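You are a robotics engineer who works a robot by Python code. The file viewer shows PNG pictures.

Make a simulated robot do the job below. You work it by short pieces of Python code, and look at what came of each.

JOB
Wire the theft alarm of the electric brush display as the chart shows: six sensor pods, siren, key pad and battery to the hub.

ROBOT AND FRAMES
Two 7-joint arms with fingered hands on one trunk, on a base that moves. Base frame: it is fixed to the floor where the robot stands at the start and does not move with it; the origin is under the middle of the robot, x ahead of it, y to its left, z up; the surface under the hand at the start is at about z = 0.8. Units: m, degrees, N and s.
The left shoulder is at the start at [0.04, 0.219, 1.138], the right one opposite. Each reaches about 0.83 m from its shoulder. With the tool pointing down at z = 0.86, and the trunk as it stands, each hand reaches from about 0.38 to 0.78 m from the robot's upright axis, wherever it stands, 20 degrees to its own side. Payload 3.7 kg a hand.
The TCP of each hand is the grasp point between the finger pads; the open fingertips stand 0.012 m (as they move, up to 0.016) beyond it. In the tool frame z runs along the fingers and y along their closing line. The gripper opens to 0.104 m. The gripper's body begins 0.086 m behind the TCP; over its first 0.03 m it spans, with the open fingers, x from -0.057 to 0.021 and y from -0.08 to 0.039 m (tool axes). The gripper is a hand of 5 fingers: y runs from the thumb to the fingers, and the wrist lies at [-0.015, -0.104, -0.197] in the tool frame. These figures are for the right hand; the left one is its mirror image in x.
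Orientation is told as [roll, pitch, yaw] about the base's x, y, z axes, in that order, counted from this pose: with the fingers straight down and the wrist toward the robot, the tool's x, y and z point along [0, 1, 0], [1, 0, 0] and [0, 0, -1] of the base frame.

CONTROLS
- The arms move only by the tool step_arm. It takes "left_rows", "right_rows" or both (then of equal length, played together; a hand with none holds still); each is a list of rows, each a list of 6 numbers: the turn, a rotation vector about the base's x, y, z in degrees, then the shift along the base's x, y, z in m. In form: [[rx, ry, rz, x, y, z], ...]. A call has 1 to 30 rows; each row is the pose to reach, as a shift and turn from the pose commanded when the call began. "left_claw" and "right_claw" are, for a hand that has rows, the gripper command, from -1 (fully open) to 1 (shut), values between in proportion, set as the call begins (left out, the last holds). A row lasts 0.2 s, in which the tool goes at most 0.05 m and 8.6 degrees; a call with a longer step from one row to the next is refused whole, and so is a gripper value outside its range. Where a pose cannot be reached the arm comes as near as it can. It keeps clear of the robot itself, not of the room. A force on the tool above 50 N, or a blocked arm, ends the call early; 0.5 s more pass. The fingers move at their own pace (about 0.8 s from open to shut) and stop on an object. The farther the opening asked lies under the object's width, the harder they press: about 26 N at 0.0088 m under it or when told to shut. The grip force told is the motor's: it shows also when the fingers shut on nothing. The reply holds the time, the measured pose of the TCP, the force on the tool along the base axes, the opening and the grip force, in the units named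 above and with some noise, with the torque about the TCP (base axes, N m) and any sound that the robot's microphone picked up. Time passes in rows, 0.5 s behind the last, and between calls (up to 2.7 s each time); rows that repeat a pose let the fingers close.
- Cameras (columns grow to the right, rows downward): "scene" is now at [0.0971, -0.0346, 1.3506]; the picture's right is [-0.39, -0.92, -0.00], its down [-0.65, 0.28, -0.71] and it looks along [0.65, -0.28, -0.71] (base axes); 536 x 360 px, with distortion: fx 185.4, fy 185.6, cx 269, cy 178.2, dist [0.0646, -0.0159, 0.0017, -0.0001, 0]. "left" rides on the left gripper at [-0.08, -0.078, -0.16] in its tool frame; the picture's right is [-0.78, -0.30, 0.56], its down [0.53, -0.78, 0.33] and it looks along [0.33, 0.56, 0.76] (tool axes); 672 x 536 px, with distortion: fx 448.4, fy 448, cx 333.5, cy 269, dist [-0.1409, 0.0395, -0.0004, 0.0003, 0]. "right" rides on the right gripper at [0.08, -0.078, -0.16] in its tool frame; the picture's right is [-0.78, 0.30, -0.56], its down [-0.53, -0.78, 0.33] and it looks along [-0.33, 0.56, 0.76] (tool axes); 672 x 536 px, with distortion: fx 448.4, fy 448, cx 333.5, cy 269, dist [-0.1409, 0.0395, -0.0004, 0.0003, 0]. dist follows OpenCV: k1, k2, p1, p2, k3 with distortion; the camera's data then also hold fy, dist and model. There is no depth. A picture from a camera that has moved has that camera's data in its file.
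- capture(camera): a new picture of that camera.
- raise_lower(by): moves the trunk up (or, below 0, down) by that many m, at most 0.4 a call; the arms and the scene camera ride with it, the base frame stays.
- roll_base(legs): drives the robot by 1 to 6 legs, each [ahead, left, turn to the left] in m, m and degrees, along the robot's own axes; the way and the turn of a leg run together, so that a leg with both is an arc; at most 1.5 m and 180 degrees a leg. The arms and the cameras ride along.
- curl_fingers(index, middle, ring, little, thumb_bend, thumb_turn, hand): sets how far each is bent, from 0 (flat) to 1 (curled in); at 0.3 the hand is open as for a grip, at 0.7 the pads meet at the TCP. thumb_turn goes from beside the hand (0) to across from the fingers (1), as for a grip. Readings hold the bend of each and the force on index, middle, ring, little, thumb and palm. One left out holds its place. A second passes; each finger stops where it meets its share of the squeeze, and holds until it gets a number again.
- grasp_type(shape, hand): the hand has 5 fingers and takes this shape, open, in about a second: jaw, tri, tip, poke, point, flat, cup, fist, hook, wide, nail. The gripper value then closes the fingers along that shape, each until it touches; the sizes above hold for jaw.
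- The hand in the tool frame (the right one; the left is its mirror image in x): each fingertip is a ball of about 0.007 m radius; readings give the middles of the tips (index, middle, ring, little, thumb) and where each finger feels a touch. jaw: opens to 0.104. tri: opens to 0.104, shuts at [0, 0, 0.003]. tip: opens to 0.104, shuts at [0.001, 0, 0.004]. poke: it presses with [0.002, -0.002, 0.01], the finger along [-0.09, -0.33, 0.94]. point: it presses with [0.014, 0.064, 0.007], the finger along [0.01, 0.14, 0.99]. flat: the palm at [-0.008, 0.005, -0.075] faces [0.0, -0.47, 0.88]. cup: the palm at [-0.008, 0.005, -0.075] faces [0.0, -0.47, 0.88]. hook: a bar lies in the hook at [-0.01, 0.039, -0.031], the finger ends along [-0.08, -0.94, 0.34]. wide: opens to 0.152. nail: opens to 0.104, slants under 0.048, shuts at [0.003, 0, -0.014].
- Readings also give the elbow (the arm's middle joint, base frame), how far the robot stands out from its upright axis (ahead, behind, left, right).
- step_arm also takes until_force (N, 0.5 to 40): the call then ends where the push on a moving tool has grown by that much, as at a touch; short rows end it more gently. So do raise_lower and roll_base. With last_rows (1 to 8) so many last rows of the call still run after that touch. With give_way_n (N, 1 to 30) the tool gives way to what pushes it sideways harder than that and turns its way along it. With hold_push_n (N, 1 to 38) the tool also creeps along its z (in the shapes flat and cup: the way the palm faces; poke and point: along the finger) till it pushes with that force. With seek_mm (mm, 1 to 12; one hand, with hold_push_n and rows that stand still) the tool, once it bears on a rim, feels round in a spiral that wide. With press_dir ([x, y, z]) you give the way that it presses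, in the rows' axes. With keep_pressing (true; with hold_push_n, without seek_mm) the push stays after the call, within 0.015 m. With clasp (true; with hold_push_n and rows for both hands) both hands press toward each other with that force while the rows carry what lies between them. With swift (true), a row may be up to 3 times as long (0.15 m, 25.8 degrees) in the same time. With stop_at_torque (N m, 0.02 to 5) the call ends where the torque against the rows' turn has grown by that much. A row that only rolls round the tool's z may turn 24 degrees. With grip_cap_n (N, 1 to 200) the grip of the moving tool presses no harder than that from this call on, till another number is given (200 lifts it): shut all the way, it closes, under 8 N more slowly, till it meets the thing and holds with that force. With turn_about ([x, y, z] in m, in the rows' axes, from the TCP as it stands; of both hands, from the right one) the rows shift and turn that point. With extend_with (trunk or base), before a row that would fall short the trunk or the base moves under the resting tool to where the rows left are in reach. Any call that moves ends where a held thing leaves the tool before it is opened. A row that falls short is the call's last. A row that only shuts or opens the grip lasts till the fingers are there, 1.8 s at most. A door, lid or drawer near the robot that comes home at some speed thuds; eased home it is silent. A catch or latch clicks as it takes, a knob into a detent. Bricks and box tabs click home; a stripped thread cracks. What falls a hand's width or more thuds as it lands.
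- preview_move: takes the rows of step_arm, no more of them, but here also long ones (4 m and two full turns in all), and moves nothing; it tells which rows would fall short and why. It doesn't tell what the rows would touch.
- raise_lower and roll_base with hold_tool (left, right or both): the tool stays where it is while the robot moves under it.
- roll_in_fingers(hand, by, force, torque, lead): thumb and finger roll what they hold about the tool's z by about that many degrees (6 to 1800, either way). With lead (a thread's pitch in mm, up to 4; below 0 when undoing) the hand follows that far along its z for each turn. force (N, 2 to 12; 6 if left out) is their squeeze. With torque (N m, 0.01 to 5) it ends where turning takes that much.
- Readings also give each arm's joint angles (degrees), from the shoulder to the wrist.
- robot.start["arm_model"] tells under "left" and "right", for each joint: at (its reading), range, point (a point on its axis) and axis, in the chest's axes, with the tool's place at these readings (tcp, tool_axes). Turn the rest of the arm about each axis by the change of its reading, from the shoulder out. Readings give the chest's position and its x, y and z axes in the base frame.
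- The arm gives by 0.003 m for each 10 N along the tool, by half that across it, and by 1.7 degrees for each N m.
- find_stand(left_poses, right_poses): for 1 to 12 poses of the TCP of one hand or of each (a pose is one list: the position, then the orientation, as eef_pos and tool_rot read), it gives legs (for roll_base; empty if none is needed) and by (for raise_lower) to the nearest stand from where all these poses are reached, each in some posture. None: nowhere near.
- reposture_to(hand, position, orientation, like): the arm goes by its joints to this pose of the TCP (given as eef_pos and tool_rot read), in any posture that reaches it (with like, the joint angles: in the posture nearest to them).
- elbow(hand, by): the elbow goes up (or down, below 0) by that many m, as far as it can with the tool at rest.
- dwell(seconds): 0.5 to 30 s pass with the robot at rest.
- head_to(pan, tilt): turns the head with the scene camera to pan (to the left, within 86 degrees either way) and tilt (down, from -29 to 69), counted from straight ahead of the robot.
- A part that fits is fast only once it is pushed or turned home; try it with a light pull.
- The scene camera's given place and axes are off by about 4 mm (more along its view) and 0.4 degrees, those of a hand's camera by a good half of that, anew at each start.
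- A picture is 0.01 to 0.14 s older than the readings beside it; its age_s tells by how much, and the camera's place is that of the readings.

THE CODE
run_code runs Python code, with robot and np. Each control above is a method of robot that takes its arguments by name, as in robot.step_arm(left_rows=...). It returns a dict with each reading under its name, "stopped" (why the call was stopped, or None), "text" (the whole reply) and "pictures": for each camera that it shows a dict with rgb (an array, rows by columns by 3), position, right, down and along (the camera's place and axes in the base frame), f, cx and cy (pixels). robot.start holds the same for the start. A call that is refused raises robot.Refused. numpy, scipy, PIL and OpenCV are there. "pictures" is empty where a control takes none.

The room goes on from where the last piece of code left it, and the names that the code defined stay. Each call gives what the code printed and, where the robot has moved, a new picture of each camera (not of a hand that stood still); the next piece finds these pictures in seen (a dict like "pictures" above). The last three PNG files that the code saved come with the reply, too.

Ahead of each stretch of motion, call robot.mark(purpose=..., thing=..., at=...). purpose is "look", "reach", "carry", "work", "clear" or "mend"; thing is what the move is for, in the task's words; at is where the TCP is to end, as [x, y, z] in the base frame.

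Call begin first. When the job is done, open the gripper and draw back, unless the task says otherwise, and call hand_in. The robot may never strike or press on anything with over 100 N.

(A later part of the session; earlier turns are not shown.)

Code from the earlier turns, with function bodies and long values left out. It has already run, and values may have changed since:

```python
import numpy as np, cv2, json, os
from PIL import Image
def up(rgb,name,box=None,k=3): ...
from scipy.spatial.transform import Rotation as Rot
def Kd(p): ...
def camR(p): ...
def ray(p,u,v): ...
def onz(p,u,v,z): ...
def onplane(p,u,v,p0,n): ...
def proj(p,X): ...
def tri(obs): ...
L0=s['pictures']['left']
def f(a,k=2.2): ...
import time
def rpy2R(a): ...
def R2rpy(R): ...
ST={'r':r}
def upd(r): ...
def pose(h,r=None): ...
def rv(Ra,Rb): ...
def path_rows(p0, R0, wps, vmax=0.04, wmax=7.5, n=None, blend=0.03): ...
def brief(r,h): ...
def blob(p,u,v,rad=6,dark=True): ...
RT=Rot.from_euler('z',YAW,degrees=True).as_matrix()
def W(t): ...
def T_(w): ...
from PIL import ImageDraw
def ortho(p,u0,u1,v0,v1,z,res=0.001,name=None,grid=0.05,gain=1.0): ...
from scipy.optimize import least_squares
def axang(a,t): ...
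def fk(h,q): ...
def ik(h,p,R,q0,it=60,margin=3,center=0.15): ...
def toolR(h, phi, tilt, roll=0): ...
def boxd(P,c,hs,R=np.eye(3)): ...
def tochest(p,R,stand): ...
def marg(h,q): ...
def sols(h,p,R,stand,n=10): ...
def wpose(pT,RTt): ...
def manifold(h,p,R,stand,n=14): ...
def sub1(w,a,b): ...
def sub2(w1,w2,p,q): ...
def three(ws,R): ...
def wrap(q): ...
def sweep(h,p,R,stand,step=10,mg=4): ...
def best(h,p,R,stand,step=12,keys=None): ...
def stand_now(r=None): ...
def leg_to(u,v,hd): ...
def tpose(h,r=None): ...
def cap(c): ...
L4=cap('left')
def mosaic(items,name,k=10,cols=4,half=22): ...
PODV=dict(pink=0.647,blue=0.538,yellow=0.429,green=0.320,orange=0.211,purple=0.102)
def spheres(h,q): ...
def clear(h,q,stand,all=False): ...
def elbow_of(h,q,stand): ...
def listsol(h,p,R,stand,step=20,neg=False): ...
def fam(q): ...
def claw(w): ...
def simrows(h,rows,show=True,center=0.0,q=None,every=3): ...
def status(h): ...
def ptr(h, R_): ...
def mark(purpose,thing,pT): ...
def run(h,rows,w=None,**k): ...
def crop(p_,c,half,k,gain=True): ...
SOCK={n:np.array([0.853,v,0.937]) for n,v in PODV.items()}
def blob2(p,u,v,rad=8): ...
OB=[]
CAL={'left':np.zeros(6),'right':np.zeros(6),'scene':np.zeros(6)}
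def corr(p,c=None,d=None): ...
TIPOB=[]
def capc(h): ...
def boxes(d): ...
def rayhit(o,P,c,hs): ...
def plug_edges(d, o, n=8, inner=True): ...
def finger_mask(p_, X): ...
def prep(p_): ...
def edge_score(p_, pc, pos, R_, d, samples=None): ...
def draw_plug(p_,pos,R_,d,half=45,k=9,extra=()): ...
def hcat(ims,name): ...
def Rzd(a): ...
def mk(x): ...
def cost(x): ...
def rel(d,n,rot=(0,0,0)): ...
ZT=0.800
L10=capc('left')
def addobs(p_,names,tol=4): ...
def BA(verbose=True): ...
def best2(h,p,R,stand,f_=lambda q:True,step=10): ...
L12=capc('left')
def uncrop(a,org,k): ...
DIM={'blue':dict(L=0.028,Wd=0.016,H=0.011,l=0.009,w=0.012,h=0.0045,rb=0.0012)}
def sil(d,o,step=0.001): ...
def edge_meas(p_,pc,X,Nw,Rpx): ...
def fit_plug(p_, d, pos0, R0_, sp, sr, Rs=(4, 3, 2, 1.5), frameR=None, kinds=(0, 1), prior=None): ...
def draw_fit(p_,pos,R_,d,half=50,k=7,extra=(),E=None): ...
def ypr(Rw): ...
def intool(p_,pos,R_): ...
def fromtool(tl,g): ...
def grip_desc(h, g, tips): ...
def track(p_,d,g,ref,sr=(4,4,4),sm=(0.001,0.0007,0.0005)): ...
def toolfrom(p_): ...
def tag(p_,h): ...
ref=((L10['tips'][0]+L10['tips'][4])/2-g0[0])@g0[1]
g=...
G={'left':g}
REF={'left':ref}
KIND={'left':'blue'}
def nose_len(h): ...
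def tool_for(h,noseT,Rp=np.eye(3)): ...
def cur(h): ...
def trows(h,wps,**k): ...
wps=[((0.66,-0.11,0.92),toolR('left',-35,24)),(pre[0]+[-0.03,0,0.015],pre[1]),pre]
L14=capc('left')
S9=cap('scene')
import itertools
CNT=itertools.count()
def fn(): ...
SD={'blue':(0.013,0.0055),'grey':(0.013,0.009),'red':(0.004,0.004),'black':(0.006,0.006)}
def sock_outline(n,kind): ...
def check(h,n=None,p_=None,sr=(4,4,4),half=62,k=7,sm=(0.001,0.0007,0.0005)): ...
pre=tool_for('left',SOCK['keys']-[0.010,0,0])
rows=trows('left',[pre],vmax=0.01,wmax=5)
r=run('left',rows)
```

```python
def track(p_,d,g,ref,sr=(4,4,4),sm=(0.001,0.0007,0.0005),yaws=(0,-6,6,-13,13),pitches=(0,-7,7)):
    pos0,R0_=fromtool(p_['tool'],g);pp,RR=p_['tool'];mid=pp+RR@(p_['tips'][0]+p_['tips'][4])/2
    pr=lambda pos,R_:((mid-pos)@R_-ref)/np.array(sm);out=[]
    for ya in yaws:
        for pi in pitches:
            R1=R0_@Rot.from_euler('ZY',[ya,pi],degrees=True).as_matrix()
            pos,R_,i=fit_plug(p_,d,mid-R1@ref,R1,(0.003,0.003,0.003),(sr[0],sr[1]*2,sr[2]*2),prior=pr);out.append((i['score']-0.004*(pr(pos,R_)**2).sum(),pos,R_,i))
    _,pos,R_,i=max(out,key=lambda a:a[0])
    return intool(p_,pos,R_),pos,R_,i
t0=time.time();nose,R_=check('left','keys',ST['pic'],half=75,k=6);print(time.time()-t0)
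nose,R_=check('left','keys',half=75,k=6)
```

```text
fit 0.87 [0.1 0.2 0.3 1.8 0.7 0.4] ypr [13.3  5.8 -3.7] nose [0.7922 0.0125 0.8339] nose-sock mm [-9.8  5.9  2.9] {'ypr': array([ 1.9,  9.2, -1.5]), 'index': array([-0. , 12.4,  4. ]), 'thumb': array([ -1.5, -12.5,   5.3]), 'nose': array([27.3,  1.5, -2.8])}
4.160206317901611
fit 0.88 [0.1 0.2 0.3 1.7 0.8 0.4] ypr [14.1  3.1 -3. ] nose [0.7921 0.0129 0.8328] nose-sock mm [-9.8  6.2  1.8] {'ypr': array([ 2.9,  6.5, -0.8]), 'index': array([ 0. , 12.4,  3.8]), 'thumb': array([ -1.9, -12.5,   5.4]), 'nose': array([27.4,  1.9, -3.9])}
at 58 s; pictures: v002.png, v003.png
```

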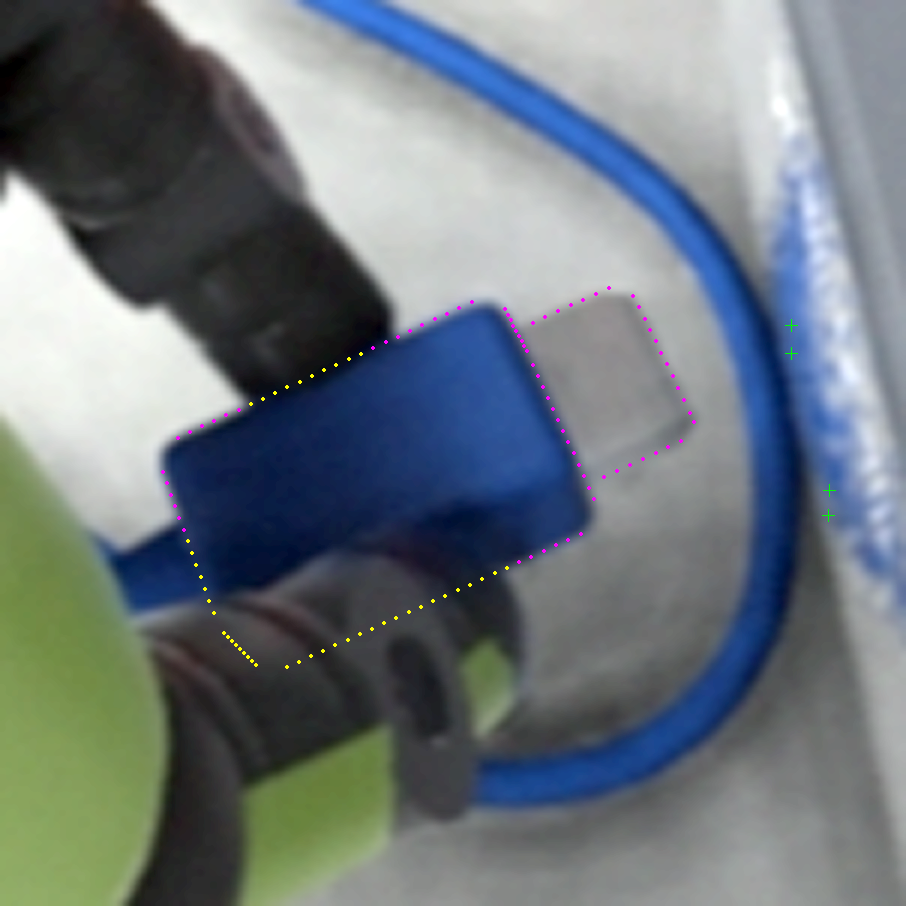

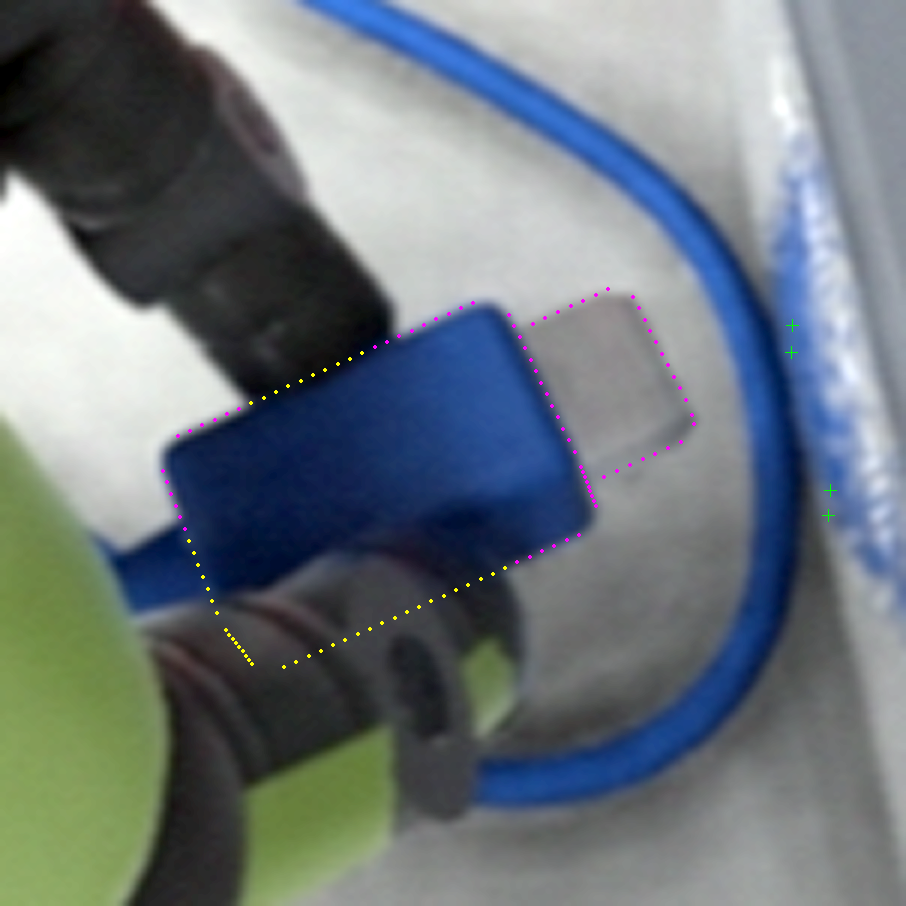

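```python
def capn(h,n=4):
    ps=[capc(h) for _ in range(n)];p_=ps[-1];p_['rgb']=np.mean([a['rgb'].astype('f4') for a in ps],0).round().astype('u1');return p_
nose,R_=check('left','keys',capn('left'),half=75,k=6)
pre=tool_for('left',SOCK['keys']-[0.005,0,0]);print(pre[0],ptr('left',pre[1]))
rows=trows('left',[pre],vmax=0.01,wmax=5)
r=run('left',rows)
nose,R_=check('left','keys',capn('left'),half=75,k=6)
```

```text
fit 0.88 [0.1 0.2 0.3 1.7 0.7 0.4] ypr [13.2  6.1 -3.5] nose [0.7922 0.0124 0.8341] nose-sock mm [-9.8  5.8  3.1] {'ypr': array([ 1.8,  9.5, -1.2]), 'index': array([-0. , 12.4,  3.9]), 'thumb': array([ -1.4, -12.5,   5.3]), 'nose': array([27.3,  1.4, -2.6])}
[0.7705 0.0059 0.8381] [-1.7484 18.5066  0.9493]
 t 59.2 stop: None | left [0.7442, -0.2016, 0.8407] [-18.4, -0.9, 72.7] F [0.3, 0.6, 1.3] M [0.0, 0.0, 0.01] w 0.0134 gf 11.3 ff [9.4, 0.0, 0.0, 0.1, 9.5, 0.0] q [31.7, 33.6, -39.3, 88.4, 4.7, -110.8, 135.0]
   > left_touch: [[-0.0023, 0.0093, 0.0039], -, -, -, [-0.0007, -0.007, 0.0037]]
   > left joints allow a turn about the tool's z of: [140.0, -40.0]
 T [0.771  0.006  0.8407] ptr [-1.7 18.4  0.9] elb [0.491 0.117 1.009] {'row': 0.029}
fit 0.83 [0.1 0.2 0.3 1.8 0.8 0.4] ypr [ 1.9 -3.8  0.4] nose [0.7967 0.0078 0.8303] nose-sock mm [-5.2  1.2 -0.7] {'ypr': array([ 3.5,  5.7, -1. ]), 'index': array([ 0.2, 12.4,  3.9]), 'thumb': array([ -2. , -12.5,   5.4]), 'nose': array([27.4,  2.2, -4.3])}
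at 59 s; pictures: scene, left, v004.png, v005.png
```

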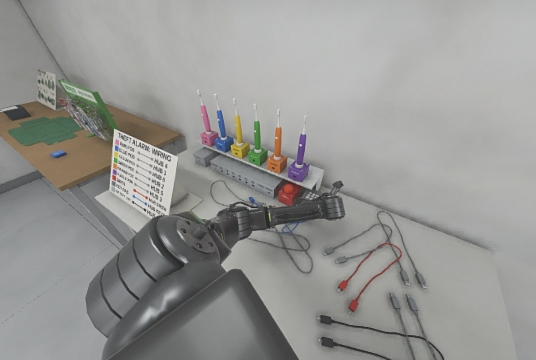

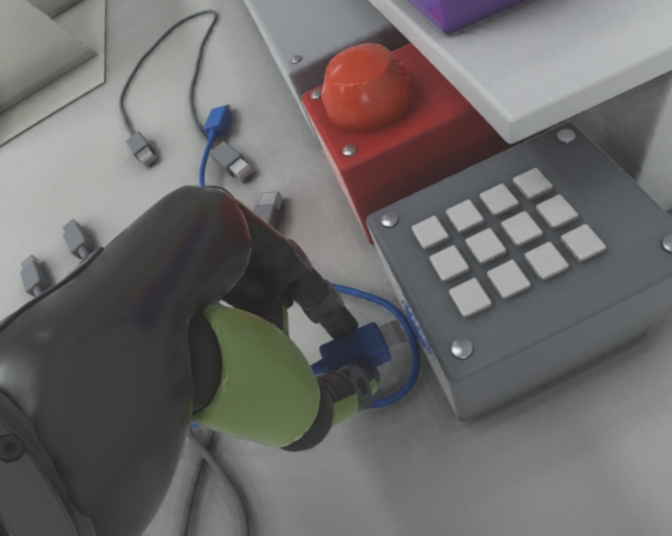

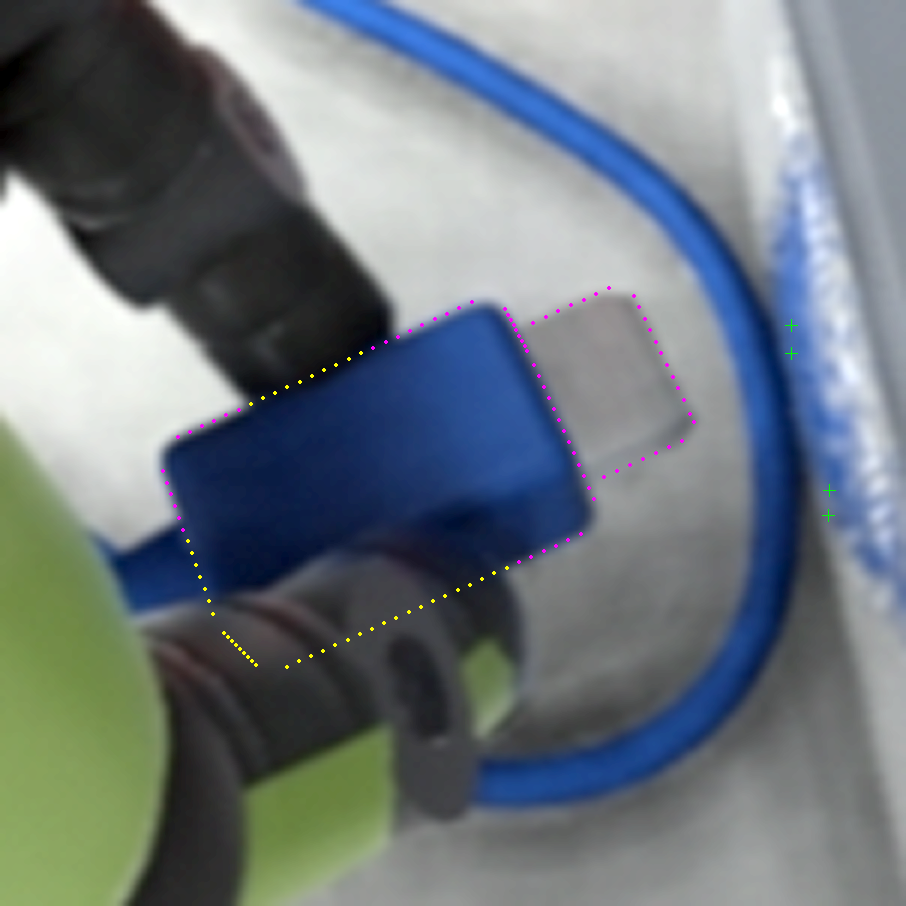

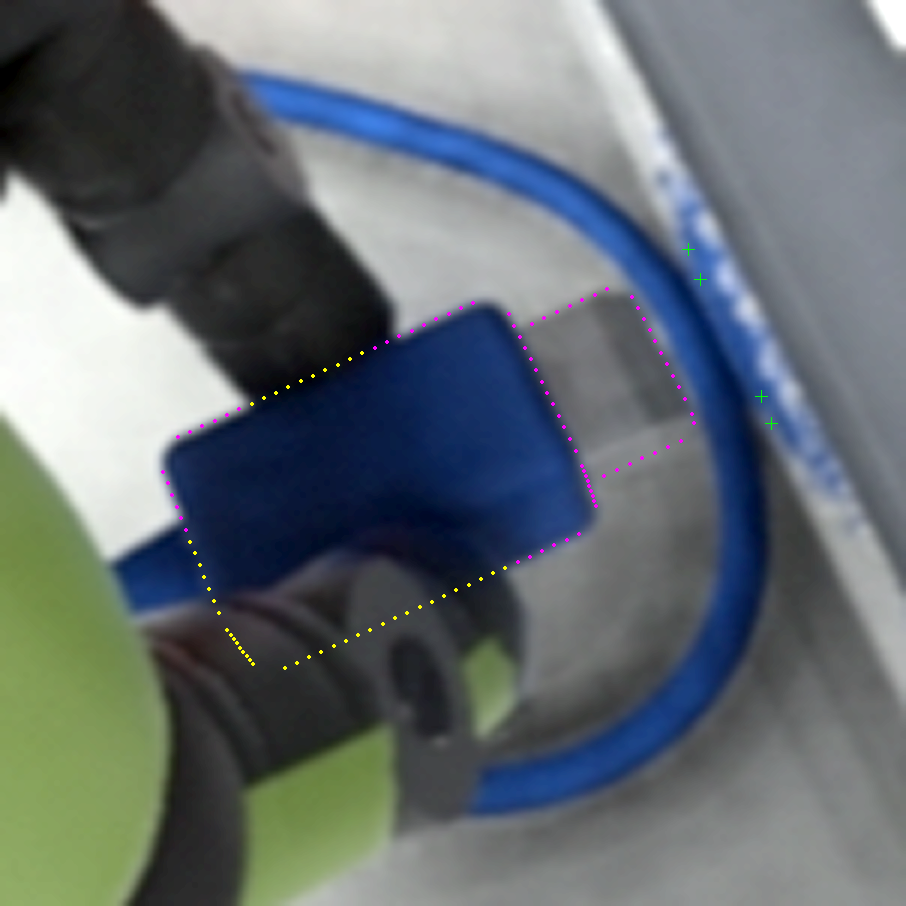

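```python
def face(p_,u,v0,v1,z0,z1,res=0.0002,grid=0.01):
    pc=corr(p_);vs=np.arange(v1,v0,-res);zs=np.arange(z1,z0,-res);V,Z=np.meshgrid(vs,zs)
    a=proj(pc,np.stack([np.full_like(V,u),V,Z],-1).reshape(-1,3)@RT.T).astype('f4')
    im=cv2.remap(p_['rgb'],a[:,0].reshape(V.shape),a[:,1].reshape(V.shape),cv2.INTER_CUBIC).astype(float)
    lo,hi=np.percentile(im,0.1),np.percentile(im,99.9);I=Image.fromarray((255*np.clip((im-lo)/(hi-lo),0,1)).astype('u1'));D=ImageDraw.Draw(I,'RGBA')
    for z in np.arange(np.ceil(z0/grid)*grid,z1,grid):D.line([(0,(z1-z)/res),(I.width,(z1-z)/res)],fill=(0,255,0,70));D.text((2,(z1-z)/res),'%.3f'%z,fill=(255,255,0))
    for v in np.arange(np.ceil(v0/grid)*grid,v1,grid):D.line([((v1-v)/res,0),((v1-v)/res,I.height)],fill=(0,255,0,50));D.text(((v1-v)/res+1,2),'%.2f'%v,fill=(255,255,0))
    return I
print(SOCK['keys'],SOCK['siren'],SOCK['hk'],T_(ST['pic']['tool'][0]))
ims=[face(p_,0.8018,-0.05,0.31,0.785,0.875,0.00025) for p_ in(L0,L12,L4)]
Image.fromarray(np.vstack(ims)).save(fn())
```

```text
[0.8019 0.0066 0.831 ] [0.8014 0.1117 0.8311] [0.8014 0.1987 0.8311] [0.7704 0.0062 0.839 ]
at 59 s; pictures: v006.png
```

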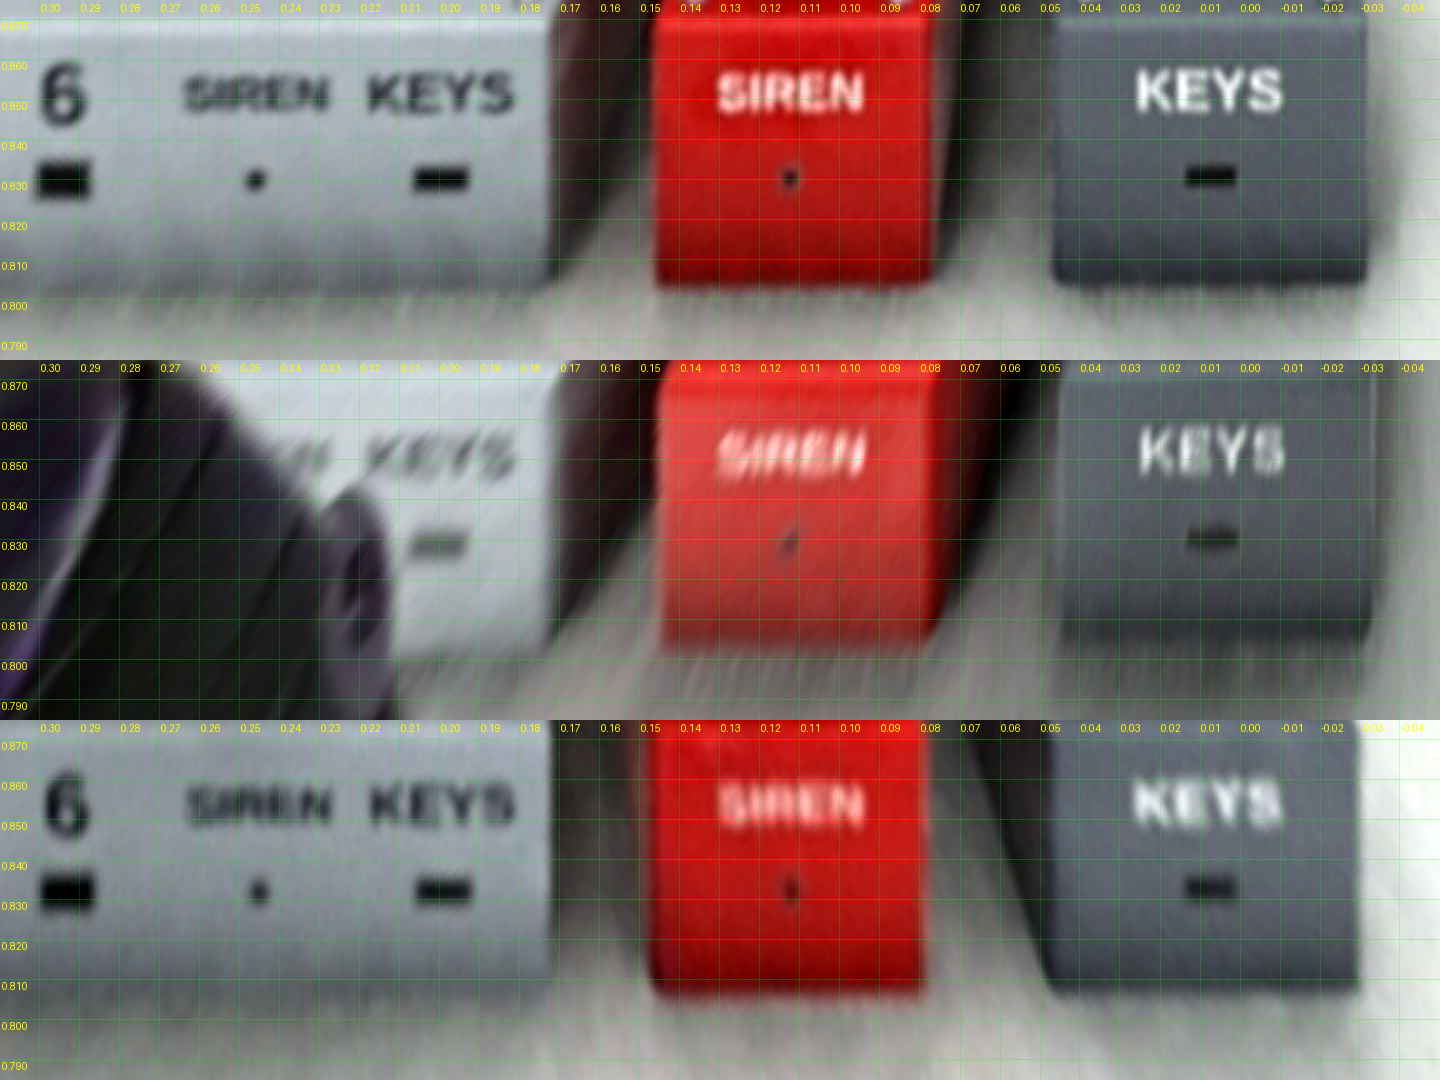

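```python
ZH=[0.828,0.0005]
def BA(verbose=False):
    names=sorted({n for _,n,_ in OB});pics=[]
    for p_,_,_ in OB:
        if not any(p_ is a for a in pics):pics.append(p_)
    groups=[[(names.index(n),uv) for q,n,uv in OB if q is p_] for p_ in pics]
    hub=[names.index(n) for n in names if n[0]=='h'];pods=[names.index(n) for n in names if n in PODV];low=[names.index(n) for n in names if n in('siren','keys','bat')];tb=[names.index(n) for n in names if n[0]=='T']
    def res(x,rep=False):
        cal={'left':x[:6],'right':x[6:12]};X=x[12:12+3*len(names)].reshape(-1,3);Dp=x[12+3*len(names):-5].reshape(-1,6);uh,zh,up_,zp,sl=x[-5:]
        out=[x[:3]/[0.0022,0.0022,0.004],x[3:6]/0.004,x[6:9]/[0.0022,0.0022,0.004],x[9:12]/0.004,(Dp[:,:3]/0.0005).ravel(),(Dp[:,3:]/0.0012).ravel(),[(zh-ZH[0])/ZH[1]]]
        for p_,g,d in zip(pics,groups,Dp):
            e=proj(corr(p_,cal[p_['hand']],d),X[[i for i,_ in g]]@RT.T)-np.array([uv for _,uv in g]);out.append((e/np.array([[0.8 if i in tb else 0.25] for i,_ in g])).ravel())
            if rep:print('  rms',np.sqrt((e**2).mean()).round(2),len(g),(d[:3]*1000).round(1),np.degrees(d[3:]).round(2))
        out+= [(X[hub,0]-uh-sl*(X[hub,1]-0.35))/0.0002,(X[hub+low,2]-zh)/0.0002,(X[pods,0]-up_-sl*(X[pods,1]-0.35))/0.0003,(X[pods,2]-zp)/0.0002,(X[low,0]-uh-sl*(X[low,1]-0.35))/0.001,(X[tb,2]-ZT)/0.001]
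        for p_,tip,uv in TIPOB:
            pp,RR=p_['tool'];out.append((proj(corr(p_,cal[p_['hand']]),pp+RR@tip)[0]-uv)/1.2)
        return np.concatenate(out)
    x0=np.r_[CAL['left'],CAL['right'],np.concatenate([SOCK[n] for n in names]),np.zeros(6*len(pics)),0.8,0.83,0.855,0.936,0]
    so=least_squares(res,x0,x_scale=1e-3,loss='soft_l1',f_scale=2);x=so.x
    sd=np.sqrt(np.diag(np.linalg.inv(so.jac.T@so.jac)))
    CAL['left']=x[:6];CAL['right']=x[6:12]
    for i,n in enumerate(names):SOCK[n]=x[12+3*i:15+3*i]
    if verbose:res(x,True)
    for j,h in enumerate(('left','right')):print(h,(CAL[h][:3]*1000).round(1),np.degrees(CAL[h][3:]).round(2),'sd',(sd[6*j:6*j+3]*1000).round(1),np.degrees(sd[6*j+3:6*j+6]).round(2))
    print('cost',round(so.cost,1),'uh,zh,up,zp,slope',x[-5:],sd[-5:]);print({n:round(float(SOCK[n][1]),4) for n in names},SOCK['keys'],SOCK['siren'])
BA(True)
d=DIM['blue']
pos,R_,i=fit_plug(L10,d,W((0.8977,0.8184,ZT+0.006)),RT@Rzd(2),(0.002,0.002,0.0003),(3,1.5,6),Rs=(5,4,3,2,1.5))
g0=intool(L10,pos,R_);REF['left']=((L10['tips'][0]+L10['tips'][4])/2-g0[0])@g0[1];print(REF['left'],i['score'])
nose,R_=check('left','keys',ST['pic'],half=75,k=6)
```

```text
rms 0.1 13 [-0.  -0.5 -0. ] [ 0.    0.01 -0.11]
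  rms 0.05 7 [0.2 0.3 0.2] [ 0.06 -0.07  0.08]
  rms 0.06 9 [-0.1 -0.  -0.6] [-0.02  0.1  -0.  ]
  rms 0.07 15 [0.4 0.4 0. ] [ 0.03 -0.06  0.05]
  rms 0.18 2 [-0.2  0.2 -0.1] [0.02 0.03 0.  ]
  rms 0.02 2 [-0. -0. -0.] [-0.01  0.01 -0.01]
  rms 0.05 7 [-0.5 -0.3  0.2] [-0.04  0.03 -0.  ]
  rms 0.72 1 [-0.4 -0.2 -0.3] [-0.03  0.05  0.  ]
  rms 0.24 1 [0.1 0.1 0.2] [ 0.01 -0.02  0.  ]
  rms 0.5 1 [0.3 0.1 0.3] [ 0.02 -0.04 -0.  ]
  rms 0.05 7 [ 0.2 -0.1  0. ] [-0.02 -0.03 -0.03]
left [0.2 0.3 2.3] [ 0.02 -0.18  0.04] sd [0.5 0.5 0.8] [0.07 0.06 0.06]
right [-0.   1.4  1.6] [-0.21  0.01 -0.06] sd [1.8 2.  3.1] [0.18 0.16 0.18]
cost 17.8 uh,zh,up,zp,slope [ 0.8017  0.8283  0.8566  0.9356 -0.0026] [0.0005 0.0005 0.0005 0.0006 0.0013]
{'Tc': 0.8866, 'blue': 0.5422, 'green': 0.3223, 'h1': 0.5032, 'h12': 0.5524, 'h2': 0.461, 'h3': 0.4192, 'h4': 0.377, 'h5': 0.3351, 'h6': 0.2932, 'hk': 0.1993, 'hs': 0.2452, 'keys': 0.0071, 'orange': 0.2122, 'pink': 0.6521, 'purple': 0.1022, 'siren': 0.1121, 'yellow': 0.4322} [0.8026 0.0071 0.8283] [0.802  0.1121 0.8284]
[-0.0012  0.0001  0.0045] 0.5662240352072788
fit 0.83 [0.1 0.2 0.4 1.5 0.8 0.4] ypr [ 2.  -4.5  2.6] nose [0.7967 0.0078 0.8297] nose-sock mm [-5.9  0.7  1.4] {'ypr': array([3.6, 5.1, 1.2]), 'index': array([ 0.1, 12.6,  3.8]), 'thumb': array([ -2.2, -12.2,   6.2]), 'nose': array([27.5,  2.2, -4.9])}
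at 59 s; pictures: v007.png
```

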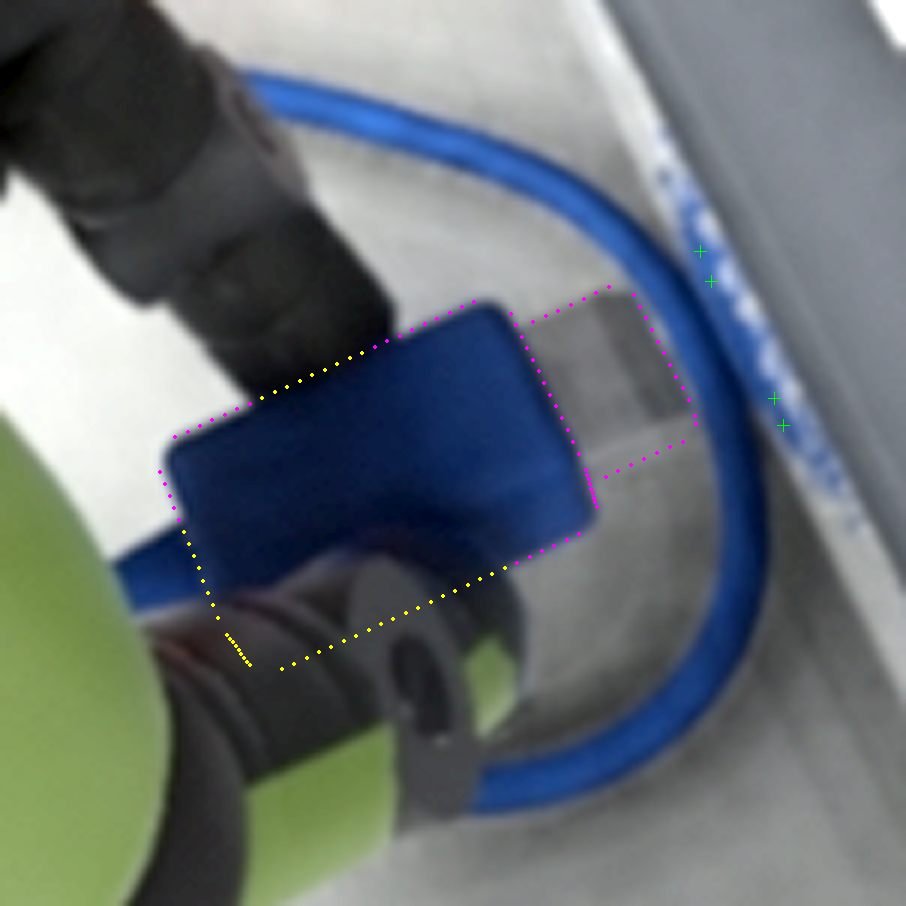

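```python
def nudge_g(h,dyaw=0,dpitch=0,droll=0):
    g=G[h];R1=g[1]@Rot.from_euler('ZYX',[dyaw,-dpitch,droll],degrees=True).as_matrix();mid=g[0]+g[1]@REF[h];G[h]=(mid-R1@REF[h],R1)
def insert_rows(h,n,start=0.003,depth=0.012,off=(0,0),step=0.0015,n0=3):
    p0,R0_=cur(h);pa,Ra=tool_for(h,SOCK[n]+[-start,off[0],off[1]]);w=rv(R0_,RT@Ra);da=W(pa)-p0
    n0=max(n0,int(np.ceil(np.linalg.norm(da)/0.005)),int(np.ceil(np.linalg.norm(w)/4)))
    rows=[[*(w*i/n0),*(da*i/n0)] for i in range(1,n0+1)];m=int(np.ceil((start+depth)/step))
    rows+=[[*w,*(da+W(((start+depth)*i/m,0,0)))] for i in range(1,m+1)]
    return [[float(a) for a in r_] for r_ in rows]
nudge_g('left',dyaw=-0.5,dpitch=1.4,droll=-1)
mark('work','blue lead into the key pad',tool_for('left',SOCK['keys']+[0.009,0,0])[0])
r=run('left',insert_rows('left','keys'),until_force=4)
print('F table',T_(r['left_force']))
nose,R_=check('left','keys',capn('left'),half=75,k=6)
```

```text
t 61.6 stop: stopped in row 10 (left hand): the force on the tool changed by as much as was asked; the commanded pose now lies on the row's line, as far along as the tool got | left [0.7524, -0.2037, 0.8364] [-21.8, 0.3, 71.7] F [-1.8, 1.7, -0.5] M [0.04, 0.01, 0.03] w 0.0132 gf 21.8 ff [19.0, 0.1, 0.0, 0.1, 18.4, 0.1] q [30.2, 34.3, -38.7, 89.1, 3.5, -106.8, 136.3]
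   > left_touch: [[-0.0012, 0.0089, 0.003], -, -, -, [-0.0003, -0.0073, 0.0013]]
   > left joints allow a turn about the tool's z of: [140.0, -50.0]
   > stopped in row 10 (left hand): the force on the tool changed by as much as was asked; the commanded pose now lies on the row's line, as far along as the tool got
 T [0.7795 0.0061 0.8364] ptr [-2.7 21.8 -0.3] elb [0.486 0.123 1.009] {'row': 0.024}
F table [-2.1909  1.1533 -0.5   ]
fit 0.75 [0.1 0.2 0.4 1.5 0.9 0.4] ypr [-1.7 -1.5  3.8] nose [0.8045 0.0057 0.829 ] nose-sock mm [ 1.9 -1.3  0.7] {'ypr': array([1. , 4.9, 4.1]), 'index': array([-0.6, 11.6,  3. ]), 'thumb': array([ -2.8, -12.4,   5.5]), 'nose': array([26.9,  0.6, -3.7])}
at 62 s; pictures: scene, left, v008.png
```

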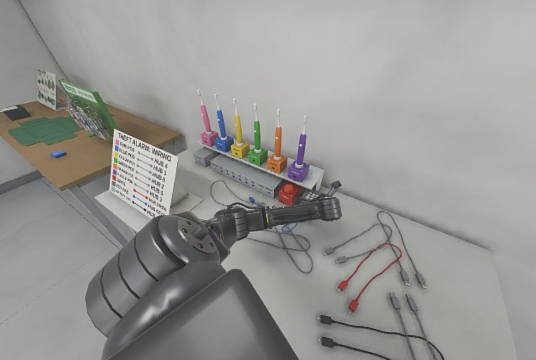

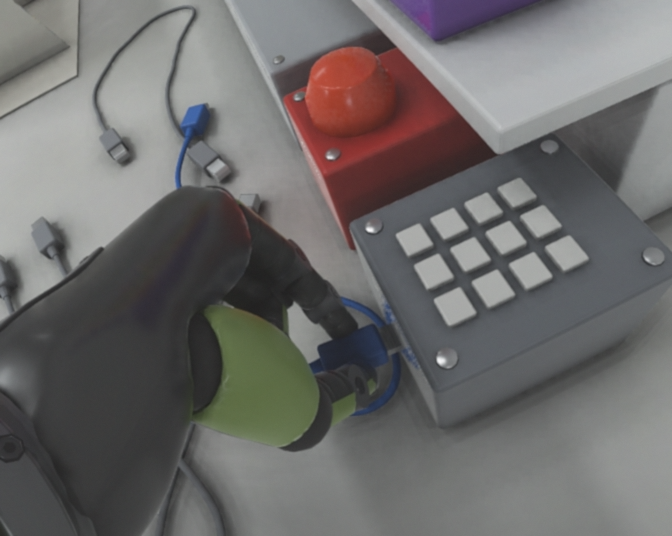

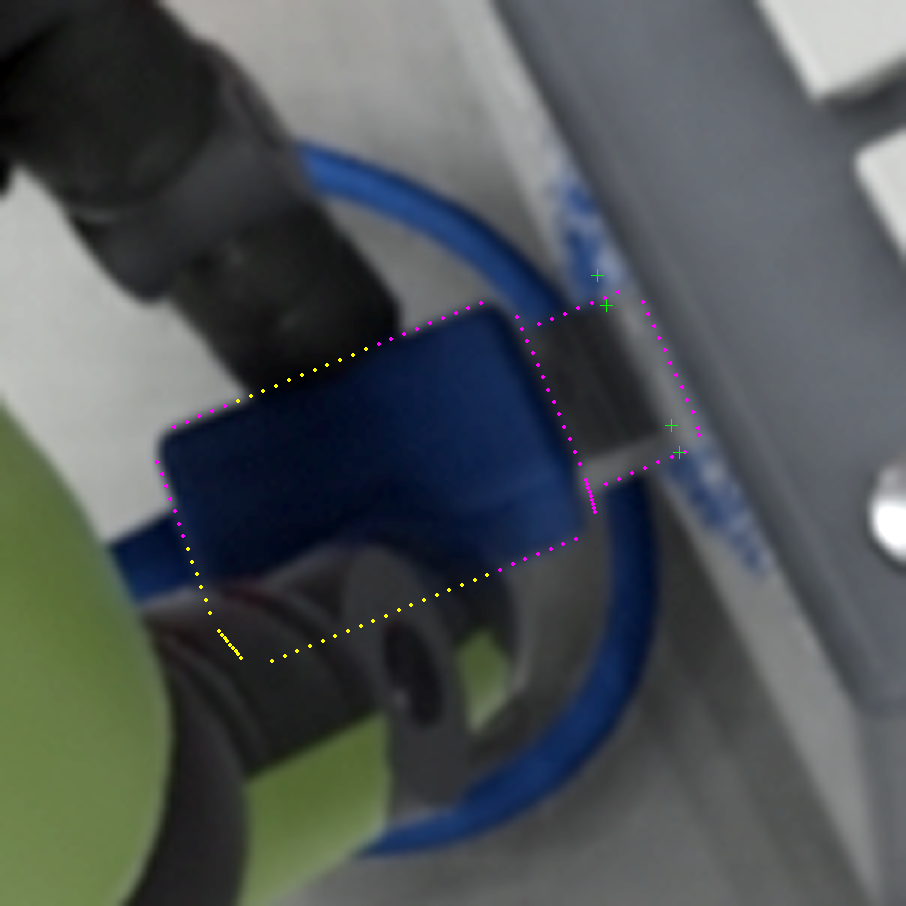

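```python
rows=[[0,0,0,*map(float,W((0.001*i,min(i,2)*0.0004,0)))] for i in range(1,13)]
r=run('left',rows,until_force=12)
print('F table',T_(r['left_force']))
nose,R_=check('left','keys',capn('left'),half=75,k=6)
```

```text
t 64.3 stop: None | left [0.7602, -0.2055, 0.8363] [-21.4, 0.3, 71.8] F [-8.8, 6.1, 0.8] M [0.04, 0.04, 0.1] w 0.0127 gf 26.0 ff [26.4, 0.0, 0.1, 0.1, 23.8, 0.0] q [31.6, 33.3, -38.8, 86.2, 3.3, -105.8, 135.4]
   > left_touch: [[-0.0011, 0.0091, 0.0031], -, -, -, [0.0007, -0.0066, 0.0022]]
   > left joints allow a turn about the tool's z of: [360.0, -60.0]
   > heard: snap
 T [0.7875 0.0065 0.8363] ptr [-2.6 21.4 -0.3] elb [0.491 0.117 1.009] {'row': 0.016}
F table [-10.1162   3.5088   0.8   ]
fit 0.51 [0.1 0.2 0.4 2.1 1.4 0.7] ypr [-1.3 -3.3  2.1] nose [0.8118 0.0077 0.8277] nose-sock mm [ 9.2  0.7 -0.6] {'ypr': array([1.3, 3.3, 2.1]), 'index': array([ 0.5, 11.9,  4.1]), 'thumb': array([ -2.5, -11.7,   5.2]), 'nose': array([25.3,  1.6, -5.4])}
at 64 s; pictures: scene, left, v009.png
```

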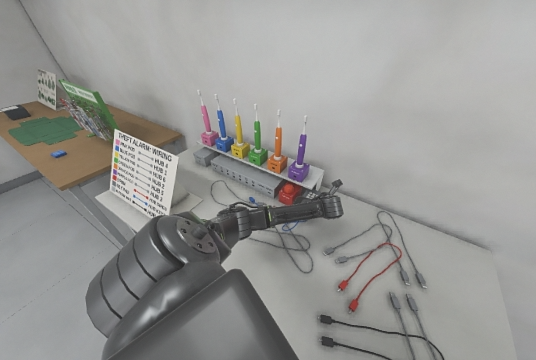

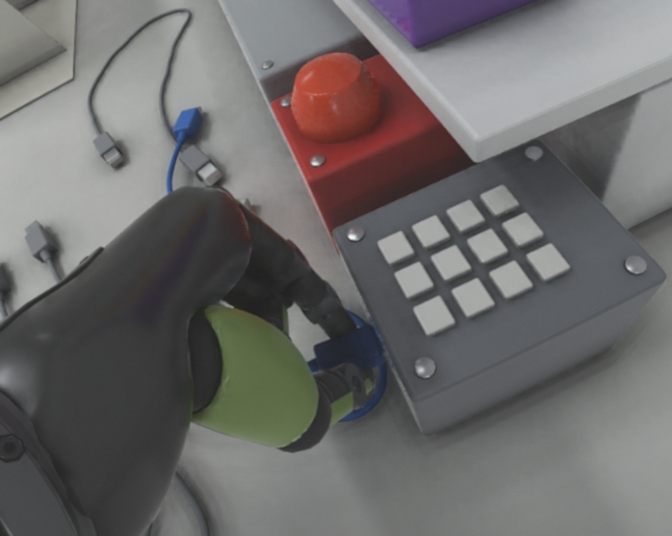

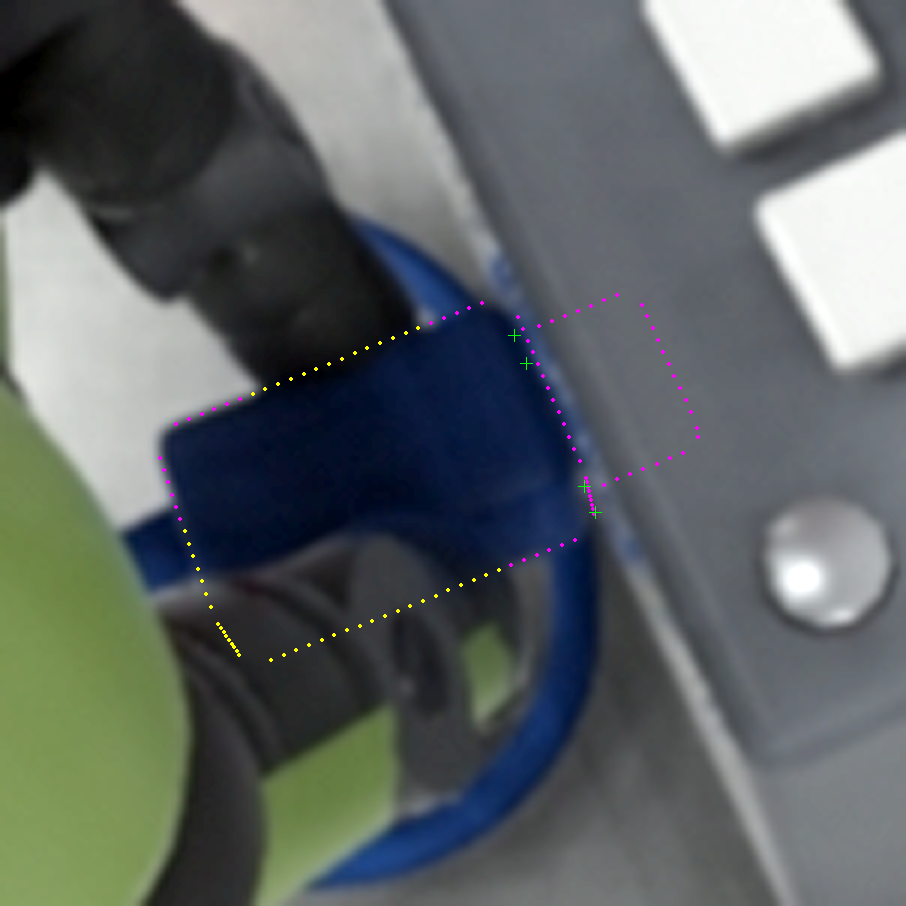

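```python
def meanF(r,h): return T_(r.get(h+'_mean force',r[h+'_force']))
mark('work','blue lead in the key pad',tpose('left')[0]-[0.003,0,0])
rows=rel((-0.0052,0.0006,0),3);rows+=[rows[-1]]*2
r=run('left',rows);print('F',meanF(r,'left'))
nose,R_=check('left','keys',capn('left'),half=75,k=6)
```

```text
t 65.4 stop: None | left [0.7583, -0.2045, 0.8355] [-21.7, 0.5, 71.6] F [-4.1, 1.8, 0.1] M [0.03, -0.02, 0.02] w 0.0126 gf 26.1 ff [23.7, 0.0, 0.0, 0.1, 23.4, 0.0] q [31.0, 33.7, -38.6, 87.2, 3.3, -105.8, 135.6]
   > left_mean force: [-4.01, 1.42, 0.42]
   > left_touch: [[-0.0012, 0.0097, 0.0027], -, -, -, [-0.0008, -0.0068, 0.0023]]
   > right_mean force: [0.6, 0.06, -0.44]
   > left joints allow a turn about the tool's z of: [360.0, -50.0]
 T [0.7854 0.007  0.8355] ptr [-2.8 21.7 -0.5] elb [0.491 0.119 1.011] {'row': 0.016}
F [-4.2441  0.2893  0.42  ]
fit 0.52 [0.1 0.2 0.4 1.6 0.8 0.4] ypr [ 2.3 -5.9  5.7] nose [0.8125 0.0069 0.8273] nose-sock mm [ 9.9 -0.2 -1. ] {'ypr': array([5.1, 0.4, 5.6]), 'index': array([-0.4, 11.6,  3.3]), 'thumb': array([ -2.1, -11.6,   6.4]), 'nose': array([26.4,  2.6, -5.8])}
at 65 s; pictures: scene, v010.png
```

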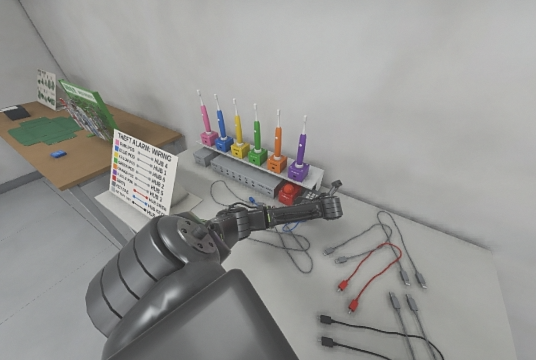

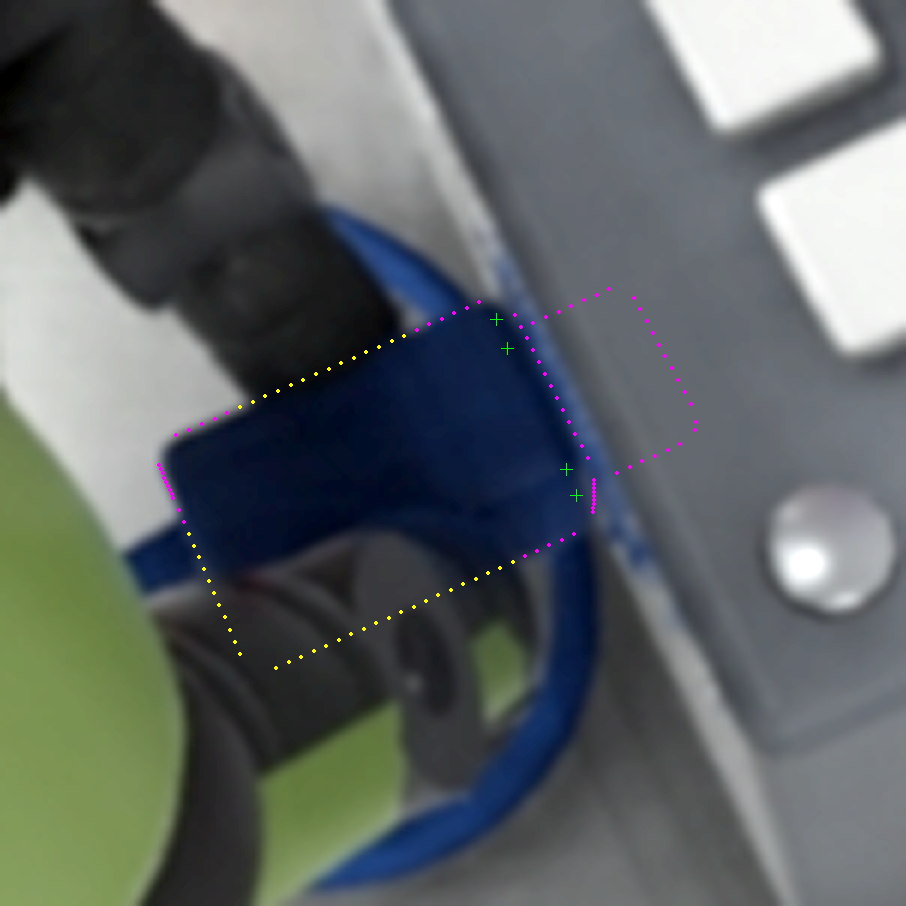

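```python
r=run('left',rel((-0.006,0,0),6)+[rel((-0.006,0,0),1)[0]]*2,until_force=6.5);print('F',meanF(r,'left'))
nose,R_=check('left','keys',capn('left'),half=75,k=6)
```

```text
t 67.2 stop: stopped in row 6 (left hand): the force on the tool changed by as much as was asked; the commanded pose now lies on the row's line, as far along as the tool got | left [0.757, -0.2039, 0.8362] [-21.7, 0.5, 71.5] F [2.1, -1.2, -0.8] M [-0.02, -0.02, 0.01] w 0.0132 gf 19.3 ff [16.4, 0.0, 0.1, 0.0, 17.0, 0.1] q [30.5, 33.9, -38.4, 88.1, 3.1, -106.1, 135.8]
   > left_touch: [[-0.0011, 0.008, 0.0029], -, -, -, [-0.0014, -0.0084, 0.0031]]
   > left joints allow a turn about the tool's z of: [140.0, -50.0]
   > stopped in row 6 (left hand): the force on the tool changed by as much as was asked; the commanded pose now lies on the row's line, as far along as the tool got
 T [0.7839 0.0072 0.8362] ptr [-2.9 21.7 -0.5] elb [0.487 0.123 1.008] {'row': 0.018}
F [ 2.3453 -0.5911 -0.8   ]
fit 0.49 [0.1 0.1 0.4 1.7 1.1 0.5] ypr [ 4.4 -6.7  6.5] nose [0.8117 0.0083 0.8279] nose-sock mm [ 9.1  1.2 -0.4] {'ypr': array([ 7.3, -0.5,  6. ]), 'index': array([-1.7, 12.5,  2.8]), 'thumb': array([ -2.6, -11.7,   6.7]), 'nose': array([28. ,  2.8, -5.9])}
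at 67 s; pictures: scene, v011.png
```

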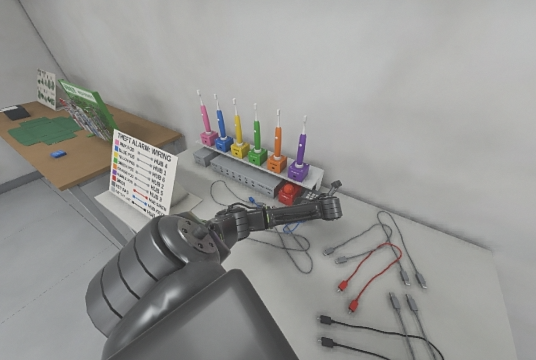

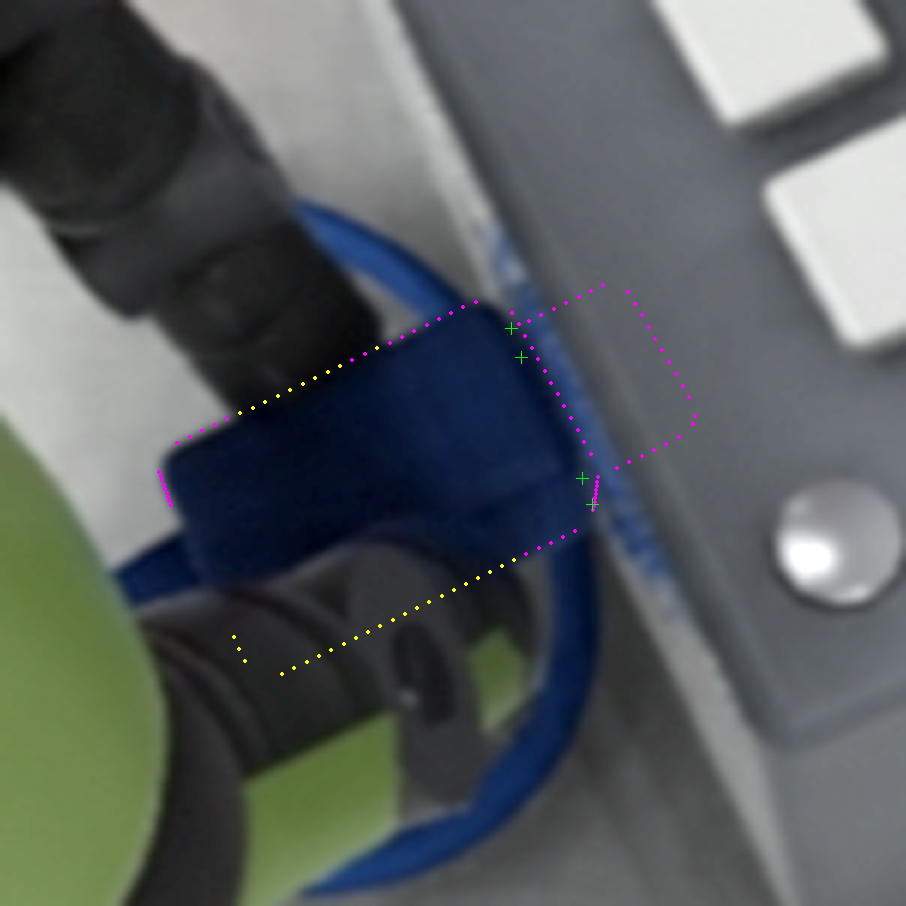

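```python
def release(h,wps,w=0.034,hold=2,**k):
    p_,R_=cur(h);pT,RTt=T_(p_),RT.T@R_
    rows=[[0.]*6]*hold+trows(h,[(pT+[-0.012,0,0.04],RTt)]+wps,**k)
    q,wst=simrows(h,rows,show=False);print('sim',q.round(),wst,len(rows))
    return rows
Lk=ST['pic']
rows=release('left',[((0.66,0.02,1.02),toolR('left',-25,24))],vmax=0.035,blend=0.016)
mark('clear','blue lead',(0.66,0.02,1.02))
r=run('left',rows,w=0.034)
L15=capn('left');S10=cap('scene')
ortho(corr(Lk),0.52,0.82,0.0,0.6,0.806,0.0004,fn(),0.05);ortho(corr(L15),0.52,0.85,-0.15,0.45,0.806,0.0004,fn(),0.05)
```

```text
sim [  66.   72.  -73.  140.   42. -113.  151.] (0.018, 'row') 11
 t 70.5 stop: None | left [0.6408, -0.159, 1.0195] [-23.8, 0.1, 49.3] F [0.1, 0.4, 0.8] M [0.03, 0.02, -0.01] w 0.0355 gf 0.1 ff [0.1, 0.0, 0.0, 0.0, 0.1, 0.1] q [55.6, 70.4, -62.1, 140.0, 39.4, -115.2, 147.3]
   > left joints allow a turn about the tool's z of: [10.0, -20.0]
 T [0.66   0.0192 1.0195] ptr [-25.1  23.8  -0.1] elb [0.486 0.254 1.173] {}
at 71 s; pictures: scene, left, v012.png, v013.png
```

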